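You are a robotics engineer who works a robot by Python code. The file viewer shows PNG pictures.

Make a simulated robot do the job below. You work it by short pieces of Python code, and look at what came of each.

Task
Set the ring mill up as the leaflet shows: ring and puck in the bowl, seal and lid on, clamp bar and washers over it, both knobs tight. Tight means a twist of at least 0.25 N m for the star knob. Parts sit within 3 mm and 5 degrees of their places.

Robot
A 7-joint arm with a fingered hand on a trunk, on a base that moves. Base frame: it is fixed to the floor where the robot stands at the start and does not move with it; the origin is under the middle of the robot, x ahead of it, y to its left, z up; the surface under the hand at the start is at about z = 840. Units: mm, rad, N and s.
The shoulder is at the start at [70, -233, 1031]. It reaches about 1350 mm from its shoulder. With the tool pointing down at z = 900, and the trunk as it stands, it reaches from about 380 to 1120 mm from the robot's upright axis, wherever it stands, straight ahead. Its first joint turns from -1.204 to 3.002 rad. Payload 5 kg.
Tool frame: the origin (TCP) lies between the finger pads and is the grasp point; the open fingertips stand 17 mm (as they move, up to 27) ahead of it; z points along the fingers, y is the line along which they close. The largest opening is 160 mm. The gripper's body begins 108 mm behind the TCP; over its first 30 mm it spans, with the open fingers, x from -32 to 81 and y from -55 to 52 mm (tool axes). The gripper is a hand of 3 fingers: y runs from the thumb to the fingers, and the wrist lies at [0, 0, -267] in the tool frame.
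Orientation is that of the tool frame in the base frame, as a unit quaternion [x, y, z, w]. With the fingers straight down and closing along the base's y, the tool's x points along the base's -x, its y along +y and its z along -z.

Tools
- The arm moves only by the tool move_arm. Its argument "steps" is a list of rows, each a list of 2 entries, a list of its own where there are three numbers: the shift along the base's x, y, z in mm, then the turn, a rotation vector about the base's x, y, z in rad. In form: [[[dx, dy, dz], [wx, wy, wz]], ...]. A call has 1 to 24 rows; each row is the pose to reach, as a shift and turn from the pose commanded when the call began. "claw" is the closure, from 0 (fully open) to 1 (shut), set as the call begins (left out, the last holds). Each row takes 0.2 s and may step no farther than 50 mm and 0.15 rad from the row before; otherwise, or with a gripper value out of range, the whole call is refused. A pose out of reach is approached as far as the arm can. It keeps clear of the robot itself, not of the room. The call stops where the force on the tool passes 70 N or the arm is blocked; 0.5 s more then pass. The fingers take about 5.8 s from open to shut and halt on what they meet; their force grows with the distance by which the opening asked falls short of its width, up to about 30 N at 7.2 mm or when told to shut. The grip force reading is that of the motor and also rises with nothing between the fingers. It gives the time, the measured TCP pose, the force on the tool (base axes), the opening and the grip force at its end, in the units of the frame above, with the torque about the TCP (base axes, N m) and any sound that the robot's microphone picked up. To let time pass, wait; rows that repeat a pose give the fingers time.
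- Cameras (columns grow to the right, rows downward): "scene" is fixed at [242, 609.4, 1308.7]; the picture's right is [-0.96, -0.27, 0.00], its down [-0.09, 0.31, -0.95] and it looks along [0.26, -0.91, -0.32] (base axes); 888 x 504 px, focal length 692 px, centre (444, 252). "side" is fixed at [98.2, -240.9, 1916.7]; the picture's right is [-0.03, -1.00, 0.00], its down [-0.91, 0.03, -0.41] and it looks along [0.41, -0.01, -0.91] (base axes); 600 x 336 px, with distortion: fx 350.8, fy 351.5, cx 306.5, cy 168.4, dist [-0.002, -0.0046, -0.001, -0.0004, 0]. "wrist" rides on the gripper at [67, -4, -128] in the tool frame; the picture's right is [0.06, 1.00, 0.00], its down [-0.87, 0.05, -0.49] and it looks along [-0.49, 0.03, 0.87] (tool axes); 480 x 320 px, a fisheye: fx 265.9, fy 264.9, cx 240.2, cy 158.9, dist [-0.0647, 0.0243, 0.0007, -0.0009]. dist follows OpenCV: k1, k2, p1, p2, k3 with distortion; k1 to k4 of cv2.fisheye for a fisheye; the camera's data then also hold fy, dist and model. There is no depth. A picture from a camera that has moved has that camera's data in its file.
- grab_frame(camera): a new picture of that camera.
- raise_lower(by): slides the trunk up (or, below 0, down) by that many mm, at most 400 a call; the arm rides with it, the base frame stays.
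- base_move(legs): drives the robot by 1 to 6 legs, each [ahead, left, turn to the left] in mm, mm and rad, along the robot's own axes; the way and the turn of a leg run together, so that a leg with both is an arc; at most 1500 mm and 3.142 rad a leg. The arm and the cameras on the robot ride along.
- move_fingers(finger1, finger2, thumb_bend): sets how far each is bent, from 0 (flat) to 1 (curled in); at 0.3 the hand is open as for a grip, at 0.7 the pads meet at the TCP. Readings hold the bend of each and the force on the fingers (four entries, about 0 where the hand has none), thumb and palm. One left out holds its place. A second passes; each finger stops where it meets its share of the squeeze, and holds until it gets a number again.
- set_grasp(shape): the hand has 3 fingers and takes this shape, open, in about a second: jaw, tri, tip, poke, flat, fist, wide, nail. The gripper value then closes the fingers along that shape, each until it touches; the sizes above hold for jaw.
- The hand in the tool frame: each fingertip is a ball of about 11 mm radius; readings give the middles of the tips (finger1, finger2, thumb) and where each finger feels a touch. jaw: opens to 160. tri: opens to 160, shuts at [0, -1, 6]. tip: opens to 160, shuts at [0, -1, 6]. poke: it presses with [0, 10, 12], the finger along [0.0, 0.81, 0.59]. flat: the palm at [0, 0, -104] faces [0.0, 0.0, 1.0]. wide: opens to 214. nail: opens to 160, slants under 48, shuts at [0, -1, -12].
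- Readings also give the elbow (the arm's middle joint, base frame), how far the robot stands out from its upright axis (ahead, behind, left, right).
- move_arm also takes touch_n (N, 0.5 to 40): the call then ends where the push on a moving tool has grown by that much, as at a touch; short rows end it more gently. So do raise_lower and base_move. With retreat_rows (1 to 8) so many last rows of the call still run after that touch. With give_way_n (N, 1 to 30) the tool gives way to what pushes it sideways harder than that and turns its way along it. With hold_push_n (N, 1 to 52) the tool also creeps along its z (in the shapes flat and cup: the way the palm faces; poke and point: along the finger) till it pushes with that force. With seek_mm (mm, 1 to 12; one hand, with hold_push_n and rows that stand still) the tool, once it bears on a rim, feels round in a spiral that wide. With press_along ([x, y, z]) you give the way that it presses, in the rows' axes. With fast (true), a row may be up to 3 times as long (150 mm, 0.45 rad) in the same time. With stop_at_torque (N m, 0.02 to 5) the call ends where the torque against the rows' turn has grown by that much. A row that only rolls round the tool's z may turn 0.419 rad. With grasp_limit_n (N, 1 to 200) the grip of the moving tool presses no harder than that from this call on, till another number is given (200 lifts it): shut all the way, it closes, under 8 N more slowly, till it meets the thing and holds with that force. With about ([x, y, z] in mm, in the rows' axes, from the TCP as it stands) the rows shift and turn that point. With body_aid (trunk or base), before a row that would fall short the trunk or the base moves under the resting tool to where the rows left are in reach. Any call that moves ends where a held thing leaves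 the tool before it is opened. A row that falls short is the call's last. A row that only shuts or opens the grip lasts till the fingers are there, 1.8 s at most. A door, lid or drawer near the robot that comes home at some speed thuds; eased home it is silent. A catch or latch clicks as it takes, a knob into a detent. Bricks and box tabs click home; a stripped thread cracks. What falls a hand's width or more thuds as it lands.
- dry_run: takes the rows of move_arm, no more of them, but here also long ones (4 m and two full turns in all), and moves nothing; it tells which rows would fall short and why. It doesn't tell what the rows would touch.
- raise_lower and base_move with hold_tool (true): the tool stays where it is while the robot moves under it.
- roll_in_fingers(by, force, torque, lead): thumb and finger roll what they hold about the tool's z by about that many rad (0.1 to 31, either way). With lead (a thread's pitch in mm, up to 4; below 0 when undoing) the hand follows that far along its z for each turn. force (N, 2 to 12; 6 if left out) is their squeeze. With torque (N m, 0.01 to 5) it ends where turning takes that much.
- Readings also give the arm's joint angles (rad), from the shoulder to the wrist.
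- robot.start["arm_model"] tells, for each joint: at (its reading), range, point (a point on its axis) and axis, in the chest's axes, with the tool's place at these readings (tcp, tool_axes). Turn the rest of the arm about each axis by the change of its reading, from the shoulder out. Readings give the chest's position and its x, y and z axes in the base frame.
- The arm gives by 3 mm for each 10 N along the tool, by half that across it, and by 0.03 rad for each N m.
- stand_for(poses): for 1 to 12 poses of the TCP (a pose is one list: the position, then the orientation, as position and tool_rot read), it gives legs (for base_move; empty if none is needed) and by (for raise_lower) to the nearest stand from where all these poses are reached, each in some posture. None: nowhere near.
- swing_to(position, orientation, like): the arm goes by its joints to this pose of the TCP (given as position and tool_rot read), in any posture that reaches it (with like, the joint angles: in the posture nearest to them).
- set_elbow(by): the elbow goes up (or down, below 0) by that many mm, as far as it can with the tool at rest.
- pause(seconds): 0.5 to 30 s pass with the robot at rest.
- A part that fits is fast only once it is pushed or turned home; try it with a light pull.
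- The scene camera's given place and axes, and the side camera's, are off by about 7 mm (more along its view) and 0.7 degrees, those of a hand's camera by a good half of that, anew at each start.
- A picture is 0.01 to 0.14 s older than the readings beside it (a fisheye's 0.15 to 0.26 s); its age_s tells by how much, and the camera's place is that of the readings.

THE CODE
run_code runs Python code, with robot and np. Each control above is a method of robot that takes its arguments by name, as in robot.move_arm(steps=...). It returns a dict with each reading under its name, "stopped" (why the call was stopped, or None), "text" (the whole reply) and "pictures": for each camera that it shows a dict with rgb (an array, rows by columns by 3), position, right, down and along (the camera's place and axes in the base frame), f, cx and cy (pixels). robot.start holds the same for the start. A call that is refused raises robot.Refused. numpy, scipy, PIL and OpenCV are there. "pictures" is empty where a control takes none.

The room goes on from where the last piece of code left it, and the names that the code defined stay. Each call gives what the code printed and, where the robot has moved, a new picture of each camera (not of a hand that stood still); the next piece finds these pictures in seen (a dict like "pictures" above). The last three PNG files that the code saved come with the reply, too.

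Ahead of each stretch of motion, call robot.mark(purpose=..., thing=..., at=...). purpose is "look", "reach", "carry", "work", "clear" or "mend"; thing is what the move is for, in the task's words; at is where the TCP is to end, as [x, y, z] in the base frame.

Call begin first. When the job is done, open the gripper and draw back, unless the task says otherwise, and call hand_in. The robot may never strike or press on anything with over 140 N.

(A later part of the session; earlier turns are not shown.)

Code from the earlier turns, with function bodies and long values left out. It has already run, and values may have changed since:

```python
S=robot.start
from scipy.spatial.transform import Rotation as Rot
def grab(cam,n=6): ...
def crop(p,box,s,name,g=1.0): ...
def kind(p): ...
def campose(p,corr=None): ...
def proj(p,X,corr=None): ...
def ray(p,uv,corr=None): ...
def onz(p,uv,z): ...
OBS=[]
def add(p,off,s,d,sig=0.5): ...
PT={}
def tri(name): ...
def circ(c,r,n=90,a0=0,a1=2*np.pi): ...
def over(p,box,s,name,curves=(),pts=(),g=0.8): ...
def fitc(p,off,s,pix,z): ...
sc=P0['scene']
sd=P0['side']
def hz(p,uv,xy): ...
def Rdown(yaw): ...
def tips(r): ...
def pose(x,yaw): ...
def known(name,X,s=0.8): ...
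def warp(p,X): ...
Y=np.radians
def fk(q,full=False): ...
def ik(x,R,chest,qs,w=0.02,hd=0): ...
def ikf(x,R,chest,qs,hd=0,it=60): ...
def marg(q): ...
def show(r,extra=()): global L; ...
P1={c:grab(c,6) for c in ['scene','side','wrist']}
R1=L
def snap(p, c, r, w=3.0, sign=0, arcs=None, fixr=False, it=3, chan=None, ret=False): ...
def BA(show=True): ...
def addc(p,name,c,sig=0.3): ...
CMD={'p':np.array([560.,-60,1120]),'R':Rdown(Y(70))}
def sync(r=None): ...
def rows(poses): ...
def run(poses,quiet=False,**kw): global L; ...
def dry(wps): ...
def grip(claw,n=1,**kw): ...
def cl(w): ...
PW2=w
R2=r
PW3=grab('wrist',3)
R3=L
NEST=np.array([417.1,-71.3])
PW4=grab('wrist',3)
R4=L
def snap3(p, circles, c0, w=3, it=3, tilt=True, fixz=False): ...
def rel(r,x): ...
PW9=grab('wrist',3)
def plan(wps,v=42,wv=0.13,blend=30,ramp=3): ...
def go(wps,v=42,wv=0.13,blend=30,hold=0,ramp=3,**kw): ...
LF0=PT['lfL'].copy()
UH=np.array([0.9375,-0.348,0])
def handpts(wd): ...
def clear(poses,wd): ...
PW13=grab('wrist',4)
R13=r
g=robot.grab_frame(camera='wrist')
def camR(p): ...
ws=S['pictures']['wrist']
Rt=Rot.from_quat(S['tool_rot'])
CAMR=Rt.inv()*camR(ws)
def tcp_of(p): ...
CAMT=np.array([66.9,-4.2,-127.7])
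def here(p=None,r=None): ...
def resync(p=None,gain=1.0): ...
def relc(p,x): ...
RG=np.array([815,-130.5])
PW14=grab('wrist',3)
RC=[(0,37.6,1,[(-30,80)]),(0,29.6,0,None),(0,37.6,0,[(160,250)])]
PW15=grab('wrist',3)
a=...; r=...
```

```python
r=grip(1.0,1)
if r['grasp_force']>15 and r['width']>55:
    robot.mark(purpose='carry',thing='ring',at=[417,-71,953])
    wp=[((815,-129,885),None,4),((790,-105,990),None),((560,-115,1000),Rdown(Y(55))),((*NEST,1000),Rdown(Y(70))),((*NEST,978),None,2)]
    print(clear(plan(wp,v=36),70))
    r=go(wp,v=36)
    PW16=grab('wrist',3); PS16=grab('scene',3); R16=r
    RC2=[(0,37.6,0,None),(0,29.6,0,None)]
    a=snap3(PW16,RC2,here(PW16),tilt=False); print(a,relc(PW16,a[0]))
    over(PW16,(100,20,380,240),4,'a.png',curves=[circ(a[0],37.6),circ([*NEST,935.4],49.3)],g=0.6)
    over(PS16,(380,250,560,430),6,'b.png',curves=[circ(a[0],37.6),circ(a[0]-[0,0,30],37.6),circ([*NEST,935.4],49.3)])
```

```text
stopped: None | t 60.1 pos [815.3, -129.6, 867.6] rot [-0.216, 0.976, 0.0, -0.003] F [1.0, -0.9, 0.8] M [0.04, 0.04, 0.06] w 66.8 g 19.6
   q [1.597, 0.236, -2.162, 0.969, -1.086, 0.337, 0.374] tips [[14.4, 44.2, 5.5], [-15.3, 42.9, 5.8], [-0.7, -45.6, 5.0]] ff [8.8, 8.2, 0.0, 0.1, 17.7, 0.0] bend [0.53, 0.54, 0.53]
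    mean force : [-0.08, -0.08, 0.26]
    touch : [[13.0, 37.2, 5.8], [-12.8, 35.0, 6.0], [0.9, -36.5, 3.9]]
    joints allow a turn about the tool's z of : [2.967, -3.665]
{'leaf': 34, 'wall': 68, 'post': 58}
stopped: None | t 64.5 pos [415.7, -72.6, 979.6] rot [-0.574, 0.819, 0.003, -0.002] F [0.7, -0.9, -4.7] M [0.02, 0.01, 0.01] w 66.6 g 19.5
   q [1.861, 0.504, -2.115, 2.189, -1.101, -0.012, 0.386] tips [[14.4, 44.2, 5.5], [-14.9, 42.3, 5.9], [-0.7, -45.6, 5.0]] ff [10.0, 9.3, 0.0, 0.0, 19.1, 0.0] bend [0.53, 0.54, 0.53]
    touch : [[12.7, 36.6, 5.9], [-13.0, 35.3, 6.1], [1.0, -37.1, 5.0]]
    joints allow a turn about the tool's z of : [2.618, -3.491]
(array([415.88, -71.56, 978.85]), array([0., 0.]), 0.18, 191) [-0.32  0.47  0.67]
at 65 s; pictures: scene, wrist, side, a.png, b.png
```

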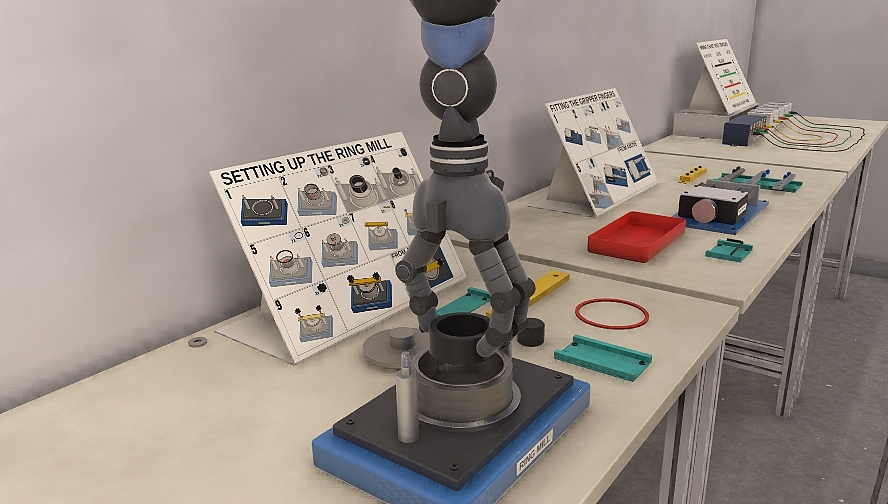

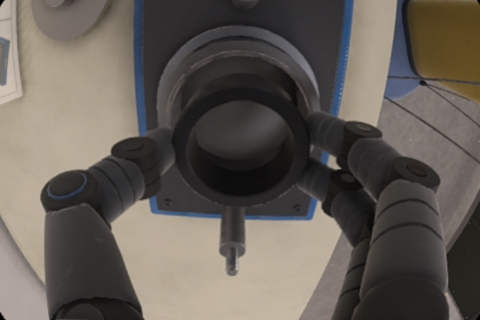

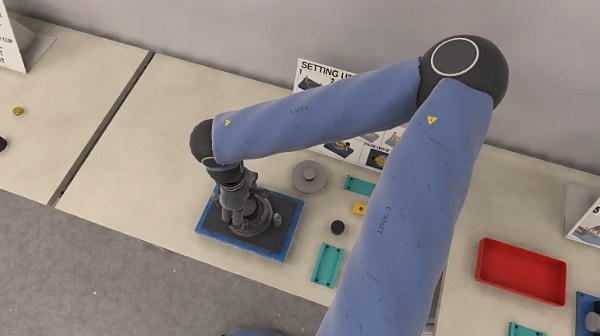

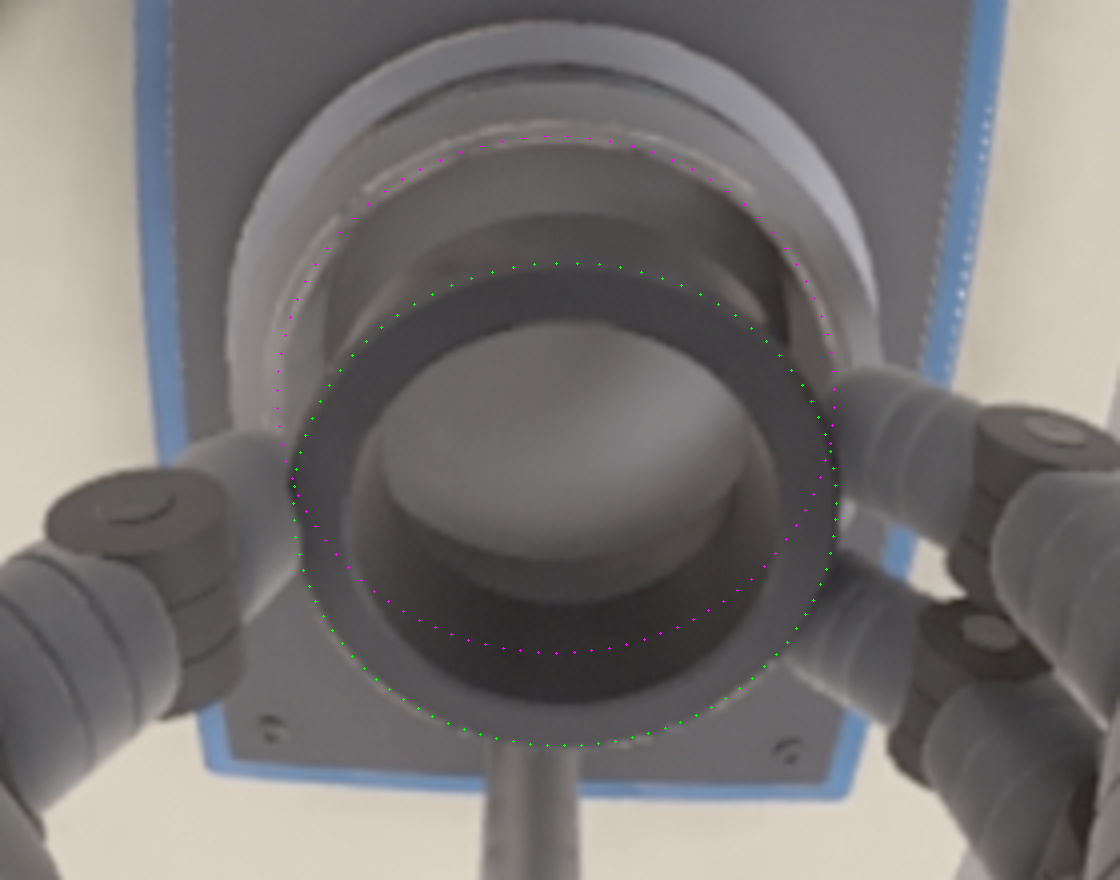

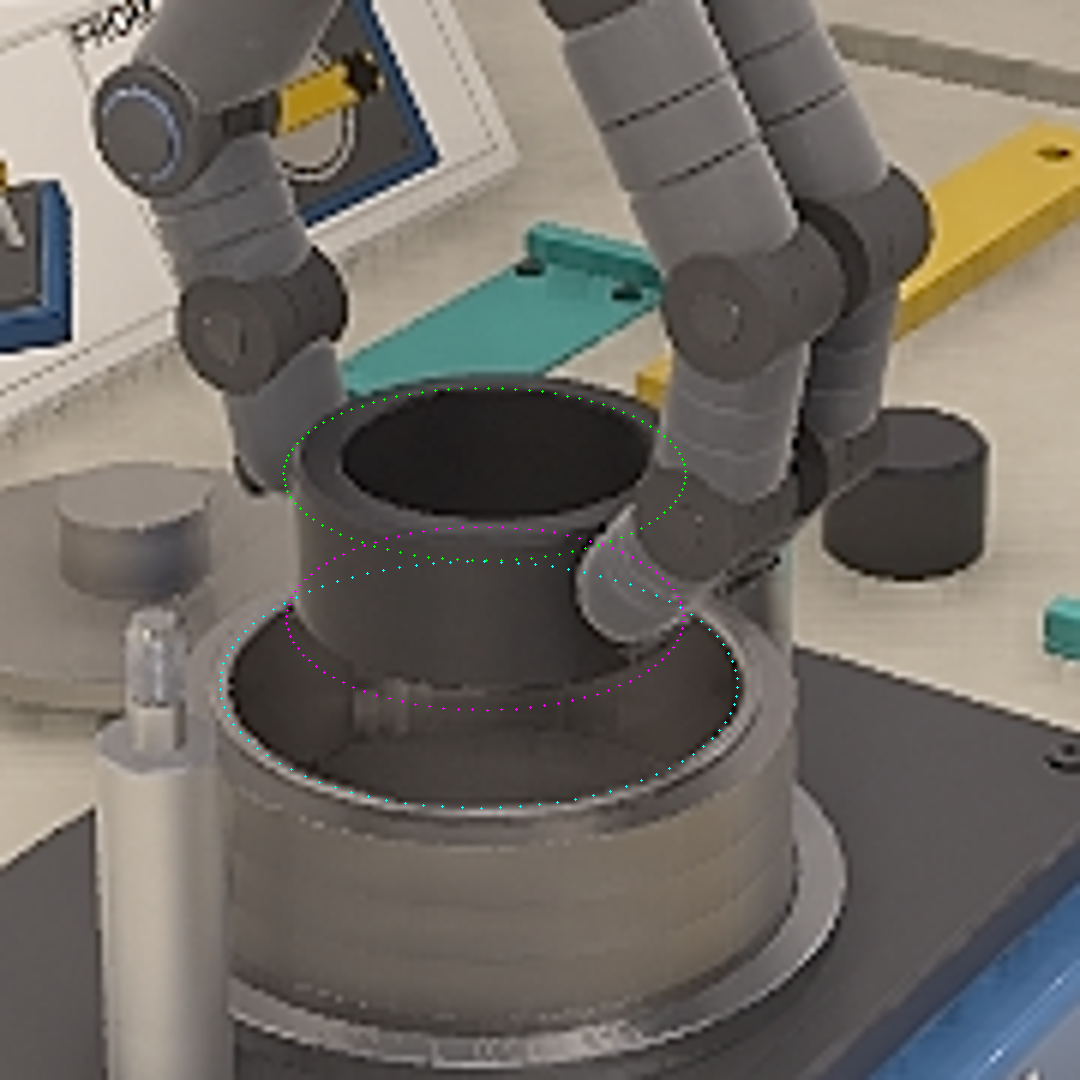

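```python
for i in range(3):
    p=robot.grab_frame(camera='scene')['pictures']['scene']; print(p['age_s'],snap(p,[414,-72,982],29.6,w=4,sign=1,arcs=[(-90,130)]))
print(PS16['age_s'],snap(PS16,[414,-72,982],29.6,w=4,sign=1,arcs=[(-90,130)]))
PS17=grab('scene',3); PW17=grab('wrist',3); print(tcp_of(PW16)[0],tcp_of(PW17)[0])
print(snap(PW17,[*NEST,895.7],70.6,w=4,sign=-1,arcs=[(170,330)],fixr=True))
over(PS17,(390,220,560,400),6,'b.png',curves=[circ([*NEST,935.4],49.3)],pts=tips(L),g=0.6)
over(PW17,(100,0,380,290),4,'a.png',curves=[circ([*NEST,895.7],70.6),circ([*NEST,935.4],49.3)],pts=[PT[k] for k in ['tipA','sNL','sNR','cNL','cNR']],g=0.6)
```

```text
0.108 (array([414.02, -73.07, 982.  ]), 29.16, 0.2, 74)
0.108 (array([414.05, -73.05, 982.  ]), 29.14, 0.2, 74)
0.108 (array([414.03, -73.11, 982.  ]), 29.19, 0.2, 74)
0.108 (array([414.02, -73.08, 982.  ]), 29.16, 0.21, 74)
[416.22 -72.02 979.51] [416.22 -72.02 979.51]
(array([418.56, -69.56, 895.7 ]), 70.6, 0.19, 54)
at 65 s; pictures: b.png, a.png
```

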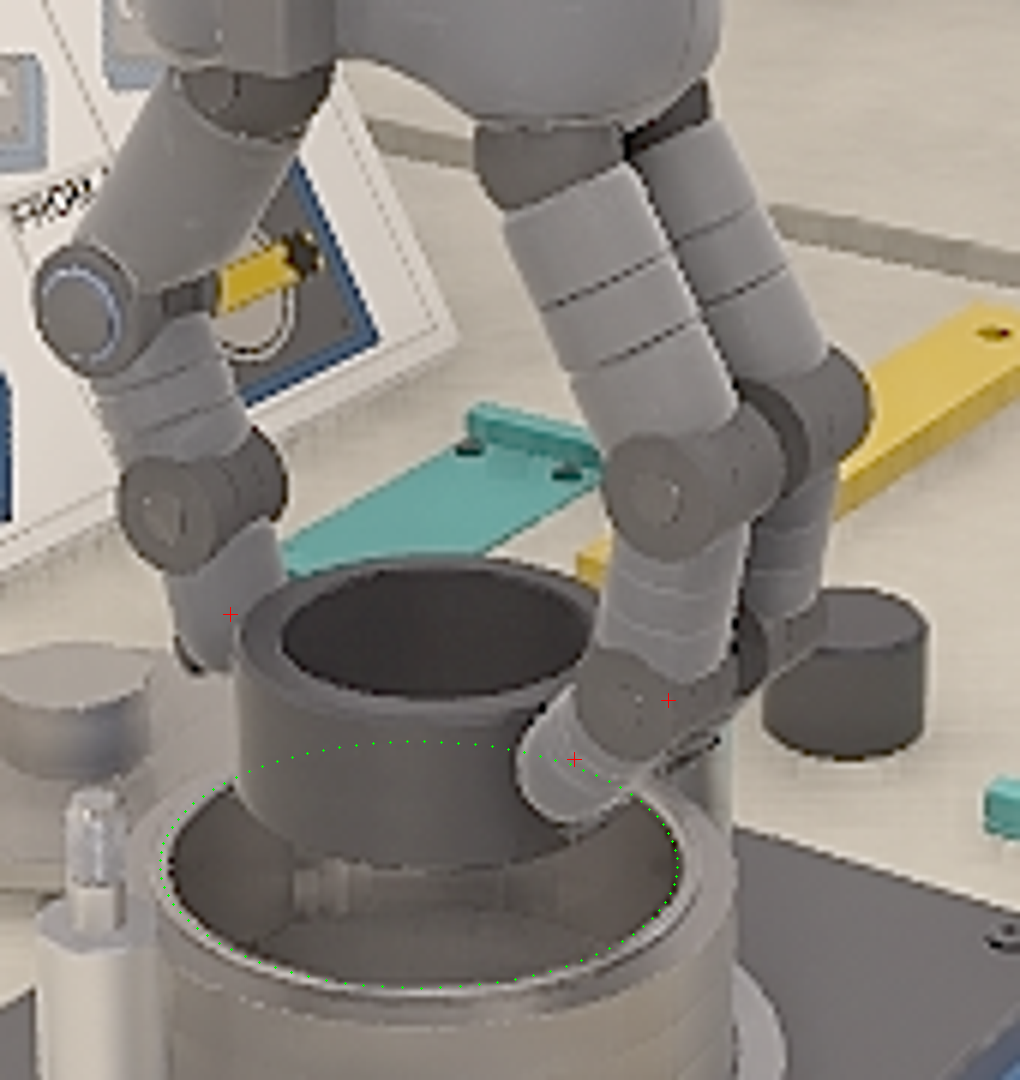

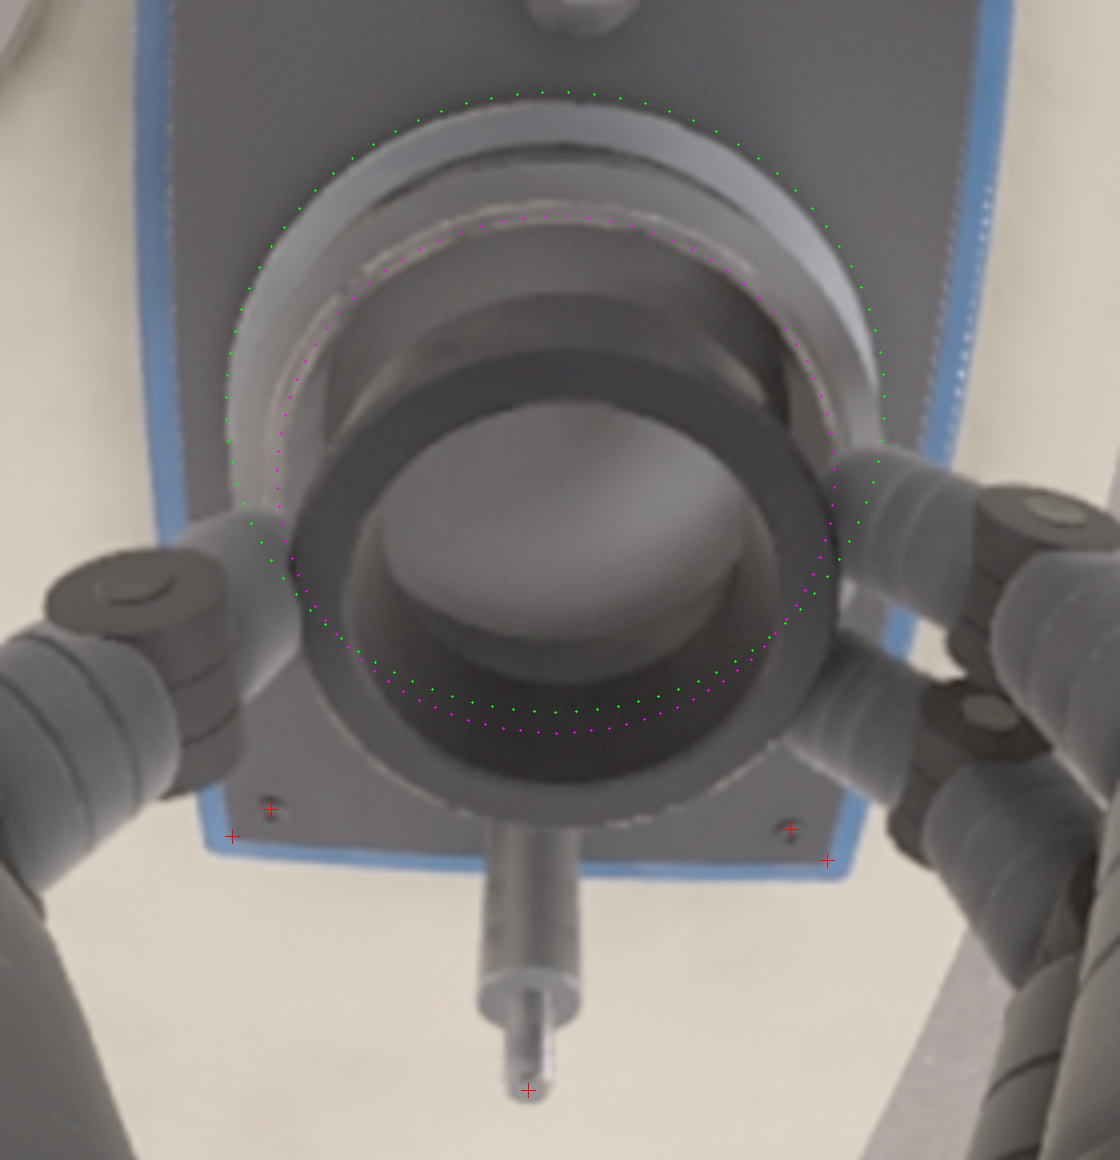

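```python
r=go([(CMD['p']+[2.3,2.2,-25.5],None)],v=8,hold=1)
PW18=grab('wrist',3); PS18=grab('scene',3); PD18=grab('side',3)
RC2=[(0,37.2,0,None),(0,29.2,0,None)]
a=snap3(PW18,RC2,here(PW18)+[0,0,1],tilt=False); print(a,relc(PW18,a[0]),here(PW18))
print('nest w',snap(PW18,[*NEST,895.7],70.6,w=4,sign=-1,arcs=[(190,310)],fixr=True))
print('scene ring',snap(PS18,a[0],29.2,w=4,sign=1,arcs=[(-90,130)]),'bowl',snap(PS18,[*NEST,935.6],49,w=2,sign=1,arcs=[(0,130)],fixr=True))
over(PS18,(390,250,560,430),6,'b.png',curves=[circ([*NEST,935.6],49),circ([*NEST,a[0][2]],29.2),circ([*NEST,a[0][2]],37.2)],pts=tips(L),g=0.6)
over(PW18,(100,0,380,320),4,'a.png',curves=[circ([*NEST,895.7],70.6),circ([*NEST,935.4],49.3),circ([*NEST,932],59.7)],pts=[PT[k] for k in ['tipA','sNL','sNR','cNL','cNR']],g=0.6)
```

```text
stopped: None | t 66.3 pos [419.4, -69.8, 955.3] rot [-0.574, 0.819, 0.003, -0.002] F [0.0, 0.0, -3.9] M [0.01, -0.01, -0.03] w 66.6 g 20.0
   q [1.829, 0.49, -2.14, 2.162, -1.079, -0.045, 0.37] tips [[14.4, 44.2, 5.5], [-14.9, 42.3, 5.9], [-0.7, -45.6, 5.0]] ff [9.8, 9.2, 0.0, 0.1, 19.6, 0.0] bend [0.53, 0.54, 0.53]
    touch : [[13.6, 36.2, 6.1], [-13.2, 34.9, 6.3], [0.7, -38.4, 4.9]]
    joints allow a turn about the tool's z of : [2.618, -3.316]
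(array([418.73, -70.78, 955.23]), array([0.01, 0.  ]), 0.22, 179) [ 0.46  0.32 -0.91] [419.29 -70.13 954.81]
nest w (array([418.29, -71.17, 895.7 ]), 70.6, 0.2, 40)
scene ring (array([417.74, -73.1 , 955.23]), 29.46, 0.22, 74) bowl (array([416.61, -70.49, 935.6 ]), 49.0, 0.16, 44)
at 66 s; pictures: scene, wrist, side, b.png, a.png
```

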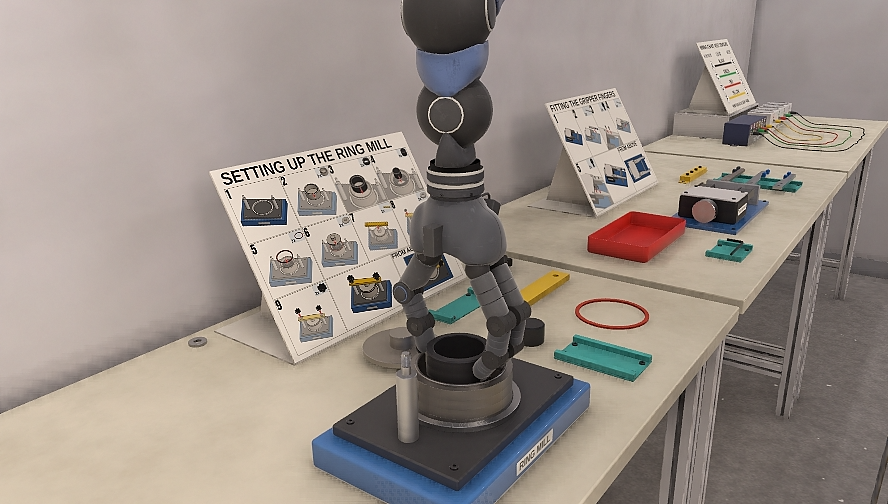

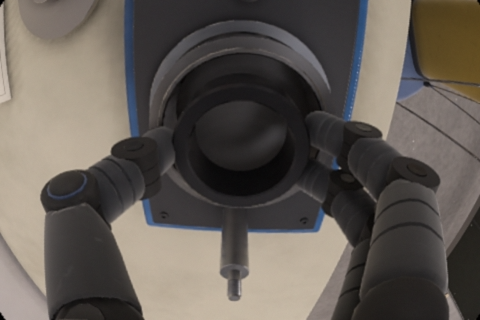

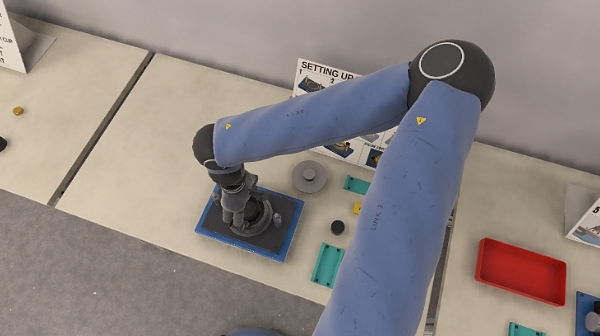

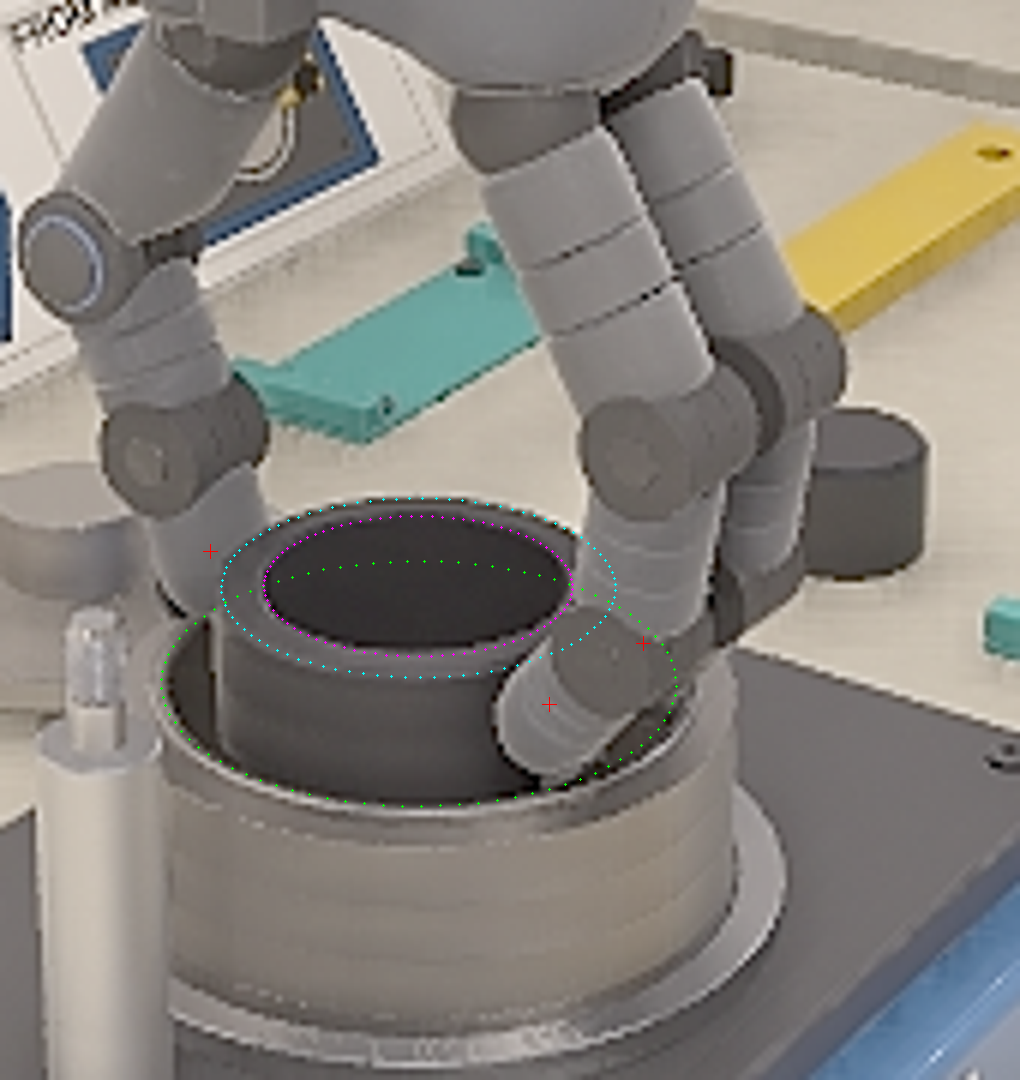

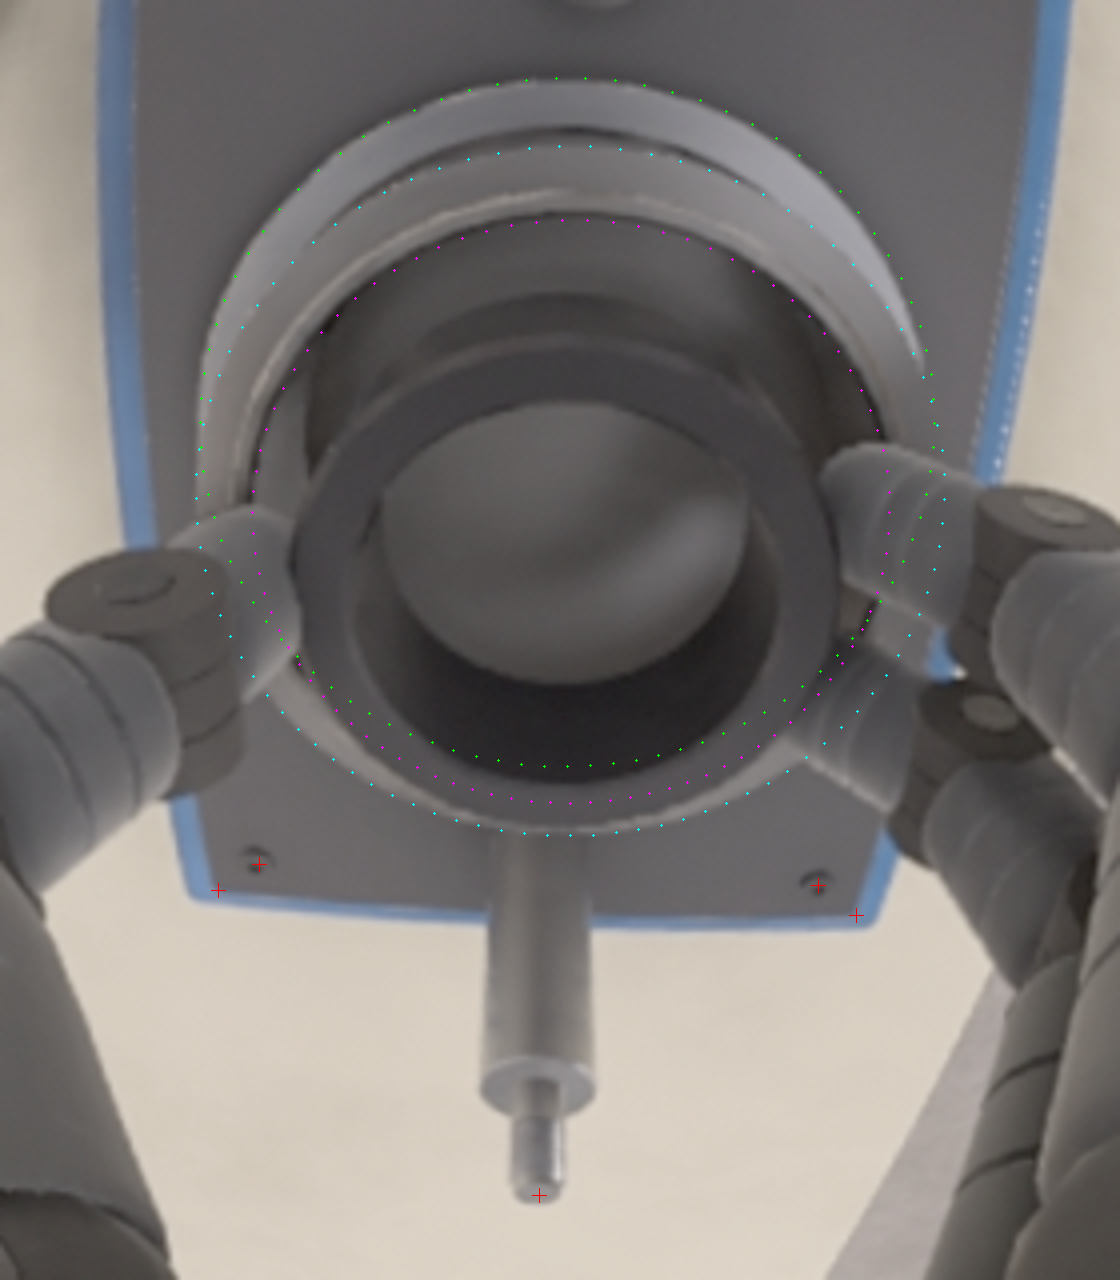

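```python
r=go([(CMD['p']+[-0.7,0,-2.5],None)],v=3)
robot.mark(purpose='clear',thing='ring',at=[417,-71,1010])
r=grip(cl(78),1)
PW19=grab('wrist',3); PS19=grab('scene',3)
print('bowl',snap3(PW19,[(0,49.3,1,None),(-3.3,59.7,0,[(-160,-60),(20,120)])],[*NEST,935.4],tilt=False))
for z in [925,929]: print('ring',snap3(PW19,RC2,[*NEST,z],w=4,it=5,tilt=False))
over(PW19,(100,0,380,260),4,'a.png',curves=[circ([*NEST,927],37.3),circ([*NEST,927],29.3),circ([*NEST,935.4],49.3)],g=0.5)
```

```text
stopped: None | t 67.1 pos [418.7, -69.9, 954.1] rot [-0.574, 0.819, 0.002, 0.0] F [3.0, -1.8, 0.2] M [-0.04, -0.13, 0.02] w 66.5 g 19.8
   q [1.827, 0.489, -2.14, 2.164, -1.079, -0.051, 0.374] tips [[14.4, 44.2, 5.5], [-14.9, 42.3, 5.9], [-0.7, -45.6, 5.0]] ff [9.5, 12.4, 0.1, 0.0, 24.1, 0.0] bend [0.53, 0.54, 0.53]
    touch : [[12.5, 35.8, 6.0], [-15.2, 36.0, 8.4], [1.2, -40.5, 6.8]]
    joints allow a turn about the tool's z of : [2.618, -3.316]
stopped: None | t 69.0 pos [419.6, -69.9, 954.9] rot [-0.574, 0.819, 0.002, -0.002] F [6.5, -2.5, 3.5] M [0.03, 0.07, 0.0] w 75.3 g 0.0
   q [1.829, 0.49, -2.136, 2.161, -1.079, -0.044, 0.37] tips [[14.5, 47.4, 5.6], [-14.7, 44.4, 6.4], [0.2, -50.1, 5.1]] ff [2.5, 4.8, 0.1, 0.0, 0.0, 0.1] bend [0.51, 0.53, 0.5]
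    mean force : [2.67, -1.56, 0.91]
    touch : [[21.3, 49.7, 18.1], [-21.2, 45.7, 18.8], None]
    joints allow a turn about the tool's z of : [2.618, -3.316]
bowl (array([416.57, -71.06, 934.37]), array([ 0., -0.]), 0.23, 161)
ring (array([419.2 , -70.62, 927.78]), array([ 0.01, -0.  ]), 0.35, 195)
ring (array([419.19, -70.63, 927.79]), array([ 0.01, -0.  ]), 0.35, 195)
at 69 s; pictures: scene, wrist, side, a.png
```

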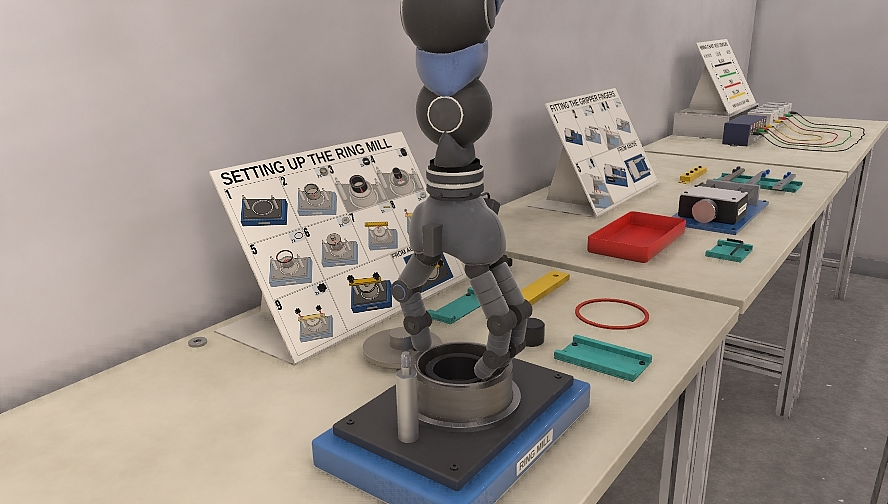

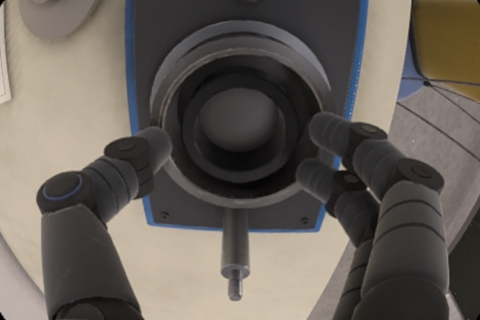

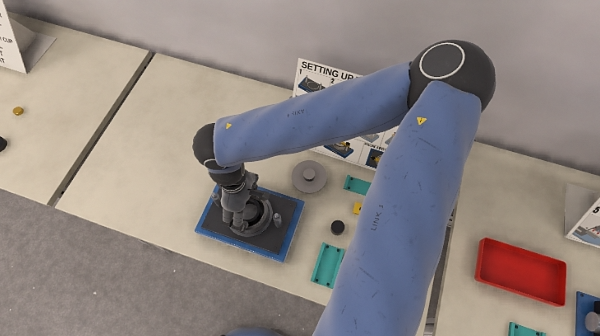

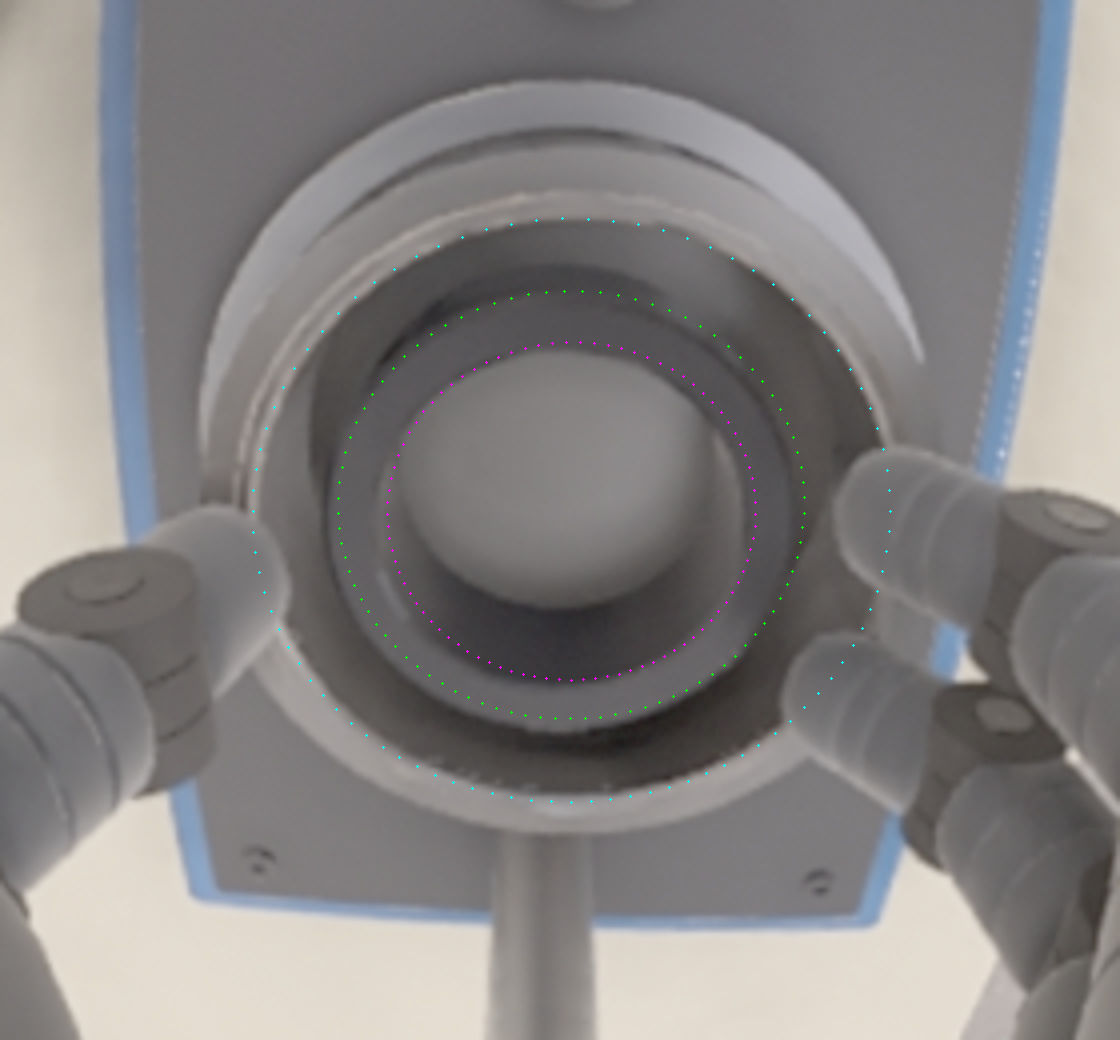

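```python
print('teal2',[onz(sd,np.array([300,135])+np.array(u)/8,850).round() for u in [(185,857),(357,912),(268,1230),(87,1163)]])
print('teal1',[onz(sd,np.array([300,135])+np.array(u)/8,850).round() for u in [(380,320),(686,410),(657,522),(348,427)]])
PK=PT['puck'][:2].copy()
wp=[((*NEST,1040),None),((380,-290,1035),Rdown(Y(75))),((*PK,960),Rdown(Y(80))),((*PK,905),None,1.3)]
print(clear(plan(wp),78)); dry(wp+[((*PK,870),None)])
robot.mark(purpose='reach',thing='puck',at=[376,-339,871])
r=go(wp,claw=cl(54),hold=1)
PW20=grab('wrist',3); PS20=grab('scene',6); PD20=grab('side',6)
print(here(PW20)-CMD['p'])
a=snap3(PW20,[(0,20.3,1,[(-10,170)]),(-31.5,20.3,1,[(190,330)])],[*PK,871],w=5,it=4,tilt=False); print(a,relc(PW20,a[0]))
for z in [869,871]: print(snap(PW20,[*PK,z],20.3,w=5,sign=1,arcs=[(-10,170)]),snap(PS20,[*PK,z],20.3,w=2,sign=1,arcs=[(200,350)]))
over(PW20,(0,0,480,320),3,'a.png',curves=[circ(a[0],20.3,40),circ(a[0]-[0,0,31.5],20.3,40)],g=0.6)
over(PS20,(400,320,530,410),10,'b.png',curves=[circ([*NEST,927.5],37.3),circ([*NEST,927.5],29.3),circ([*NEST,935.5],49)],g=0.5)
over(PD20,(220,180,280,240),16,'c.png',curves=[circ([*NEST,927.5],37.3),circ([*NEST,927.5],29.3),circ([*NEST,935.5],49)],g=0.5)
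```

```text
teal2 [array([ 334., -293.,  850.]), array([ 311., -357.,  850.]), array([ 198., -317.,  850.]), array([ 223., -252.,  850.])]
teal1 [array([ 555., -385.,  850.]), array([ 511., -507.,  850.]), array([ 463., -489.,  850.]), array([ 508., -368.,  850.])]
{'leaf': 180, 'wall': 391, 'post': 38}
Traceback (most recent call last):
  File "code35", line 6, in <module>
    print(clear(plan(wp),78)); dry(wp+[((*PK,870),None)])
                               ~~~^^^^^^^^^^^^^^^^^^^^^^^
  File "code15", line 41, in dry
    for p,R_ in wps:
        ^^^^
ValueError: too many values to unpack (expected 2)
at 69 s; pictures: none, as the robot has not moved
```

```python
def dry(wps):
    R=CMD['R'];ps=[]
    for w_ in wps:
        R=R if w_[1] is None else w_[1]; ps.append((np.array(w_[0],float),R))
    r=robot.dry_run(steps=rows(ps)); t=r['text'].split('\n')[0]; print('dry:',t); return 'every row is in reach' in t
assert dry(wp+[((*PK,870),None)])
robot.mark(purpose='reach',thing='puck',at=[376,-339,871])
r=go(wp,claw=cl(54),hold=1)
PW20=grab('wrist',3); PS20=grab('scene',6); PD20=grab('side',6)
print(here(PW20)-CMD['p'])
a=snap3(PW20,[(0,20.3,1,[(-10,170)]),(-31.5,20.3,1,[(190,330)])],[*PK,871],w=5,it=4,tilt=False); print(a,relc(PW20,a[0]))
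for z in [869,871]: print(snap(PW20,[*PK,z],20.3,w=5,sign=1,arcs=[(-10,170)]),snap(sc,[*PK,z],20.3,w=2,sign=1,arcs=[(200,350)]))
over(PW20,(0,0,480,320),3,'a.png',curves=[circ(a[0],20.3,40),circ(a[0]-[0,0,31.5],20.3,40)],g=0.6)
over(PS20,(400,320,530,410),10,'b.png',curves=[circ([*NEST,927.5],37.3),circ([*NEST,927.5],29.3),circ([*NEST,935.5],49)],g=0.5)
over(PD20,(220,180,280,240),16,'c.png',curves=[circ([*NEST,927.5],37.3),circ([*NEST,927.5],29.3),circ([*NEST,935.5],49)],g=0.5)
```

```text
dry: every row is in reach
stopped: None | t 72.6 pos [372.1, -339.2, 906.3] rot [-0.64, 0.768, 0.001, 0.0] F [0.5, -0.2, -0.5] M [0.01, 0.01, 0.04] w 54.1 g 0.1
   q [1.752, 1.072, -2.171, 2.215, -1.162, -0.19, -0.314] tips [[15.1, 38.2, 6.4], [-14.7, 37.9, 6.1], [0.1, -39.1, 5.2]] ff [0.1, 0.0, 0.0, 0.0, 0.0, 0.0] bend [0.56, 0.56, 0.57]
    joints allow a turn about the tool's z of : [3.316, -2.618]
[-3.28 -0.24  1.82]
(array([ 378.34, -339.13,  870.12]), array([0., 0.]), 0.16, 109) [-1.19 -5.58 37.22]
(array([ 378.41, -339.26,  869.  ]), 20.86, 0.1, 60) (array([ 376.09, -342.84,  869.  ]), 19.17, 0.09, 50)
(array([ 378.23, -340.09,  871.  ]), 20.61, 0.1, 60) (array([ 375.46, -338.46,  871.  ]), 19.12, 0.09, 50)
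at 73 s; pictures: scene, wrist, side, a.png, b.png, c.png
```

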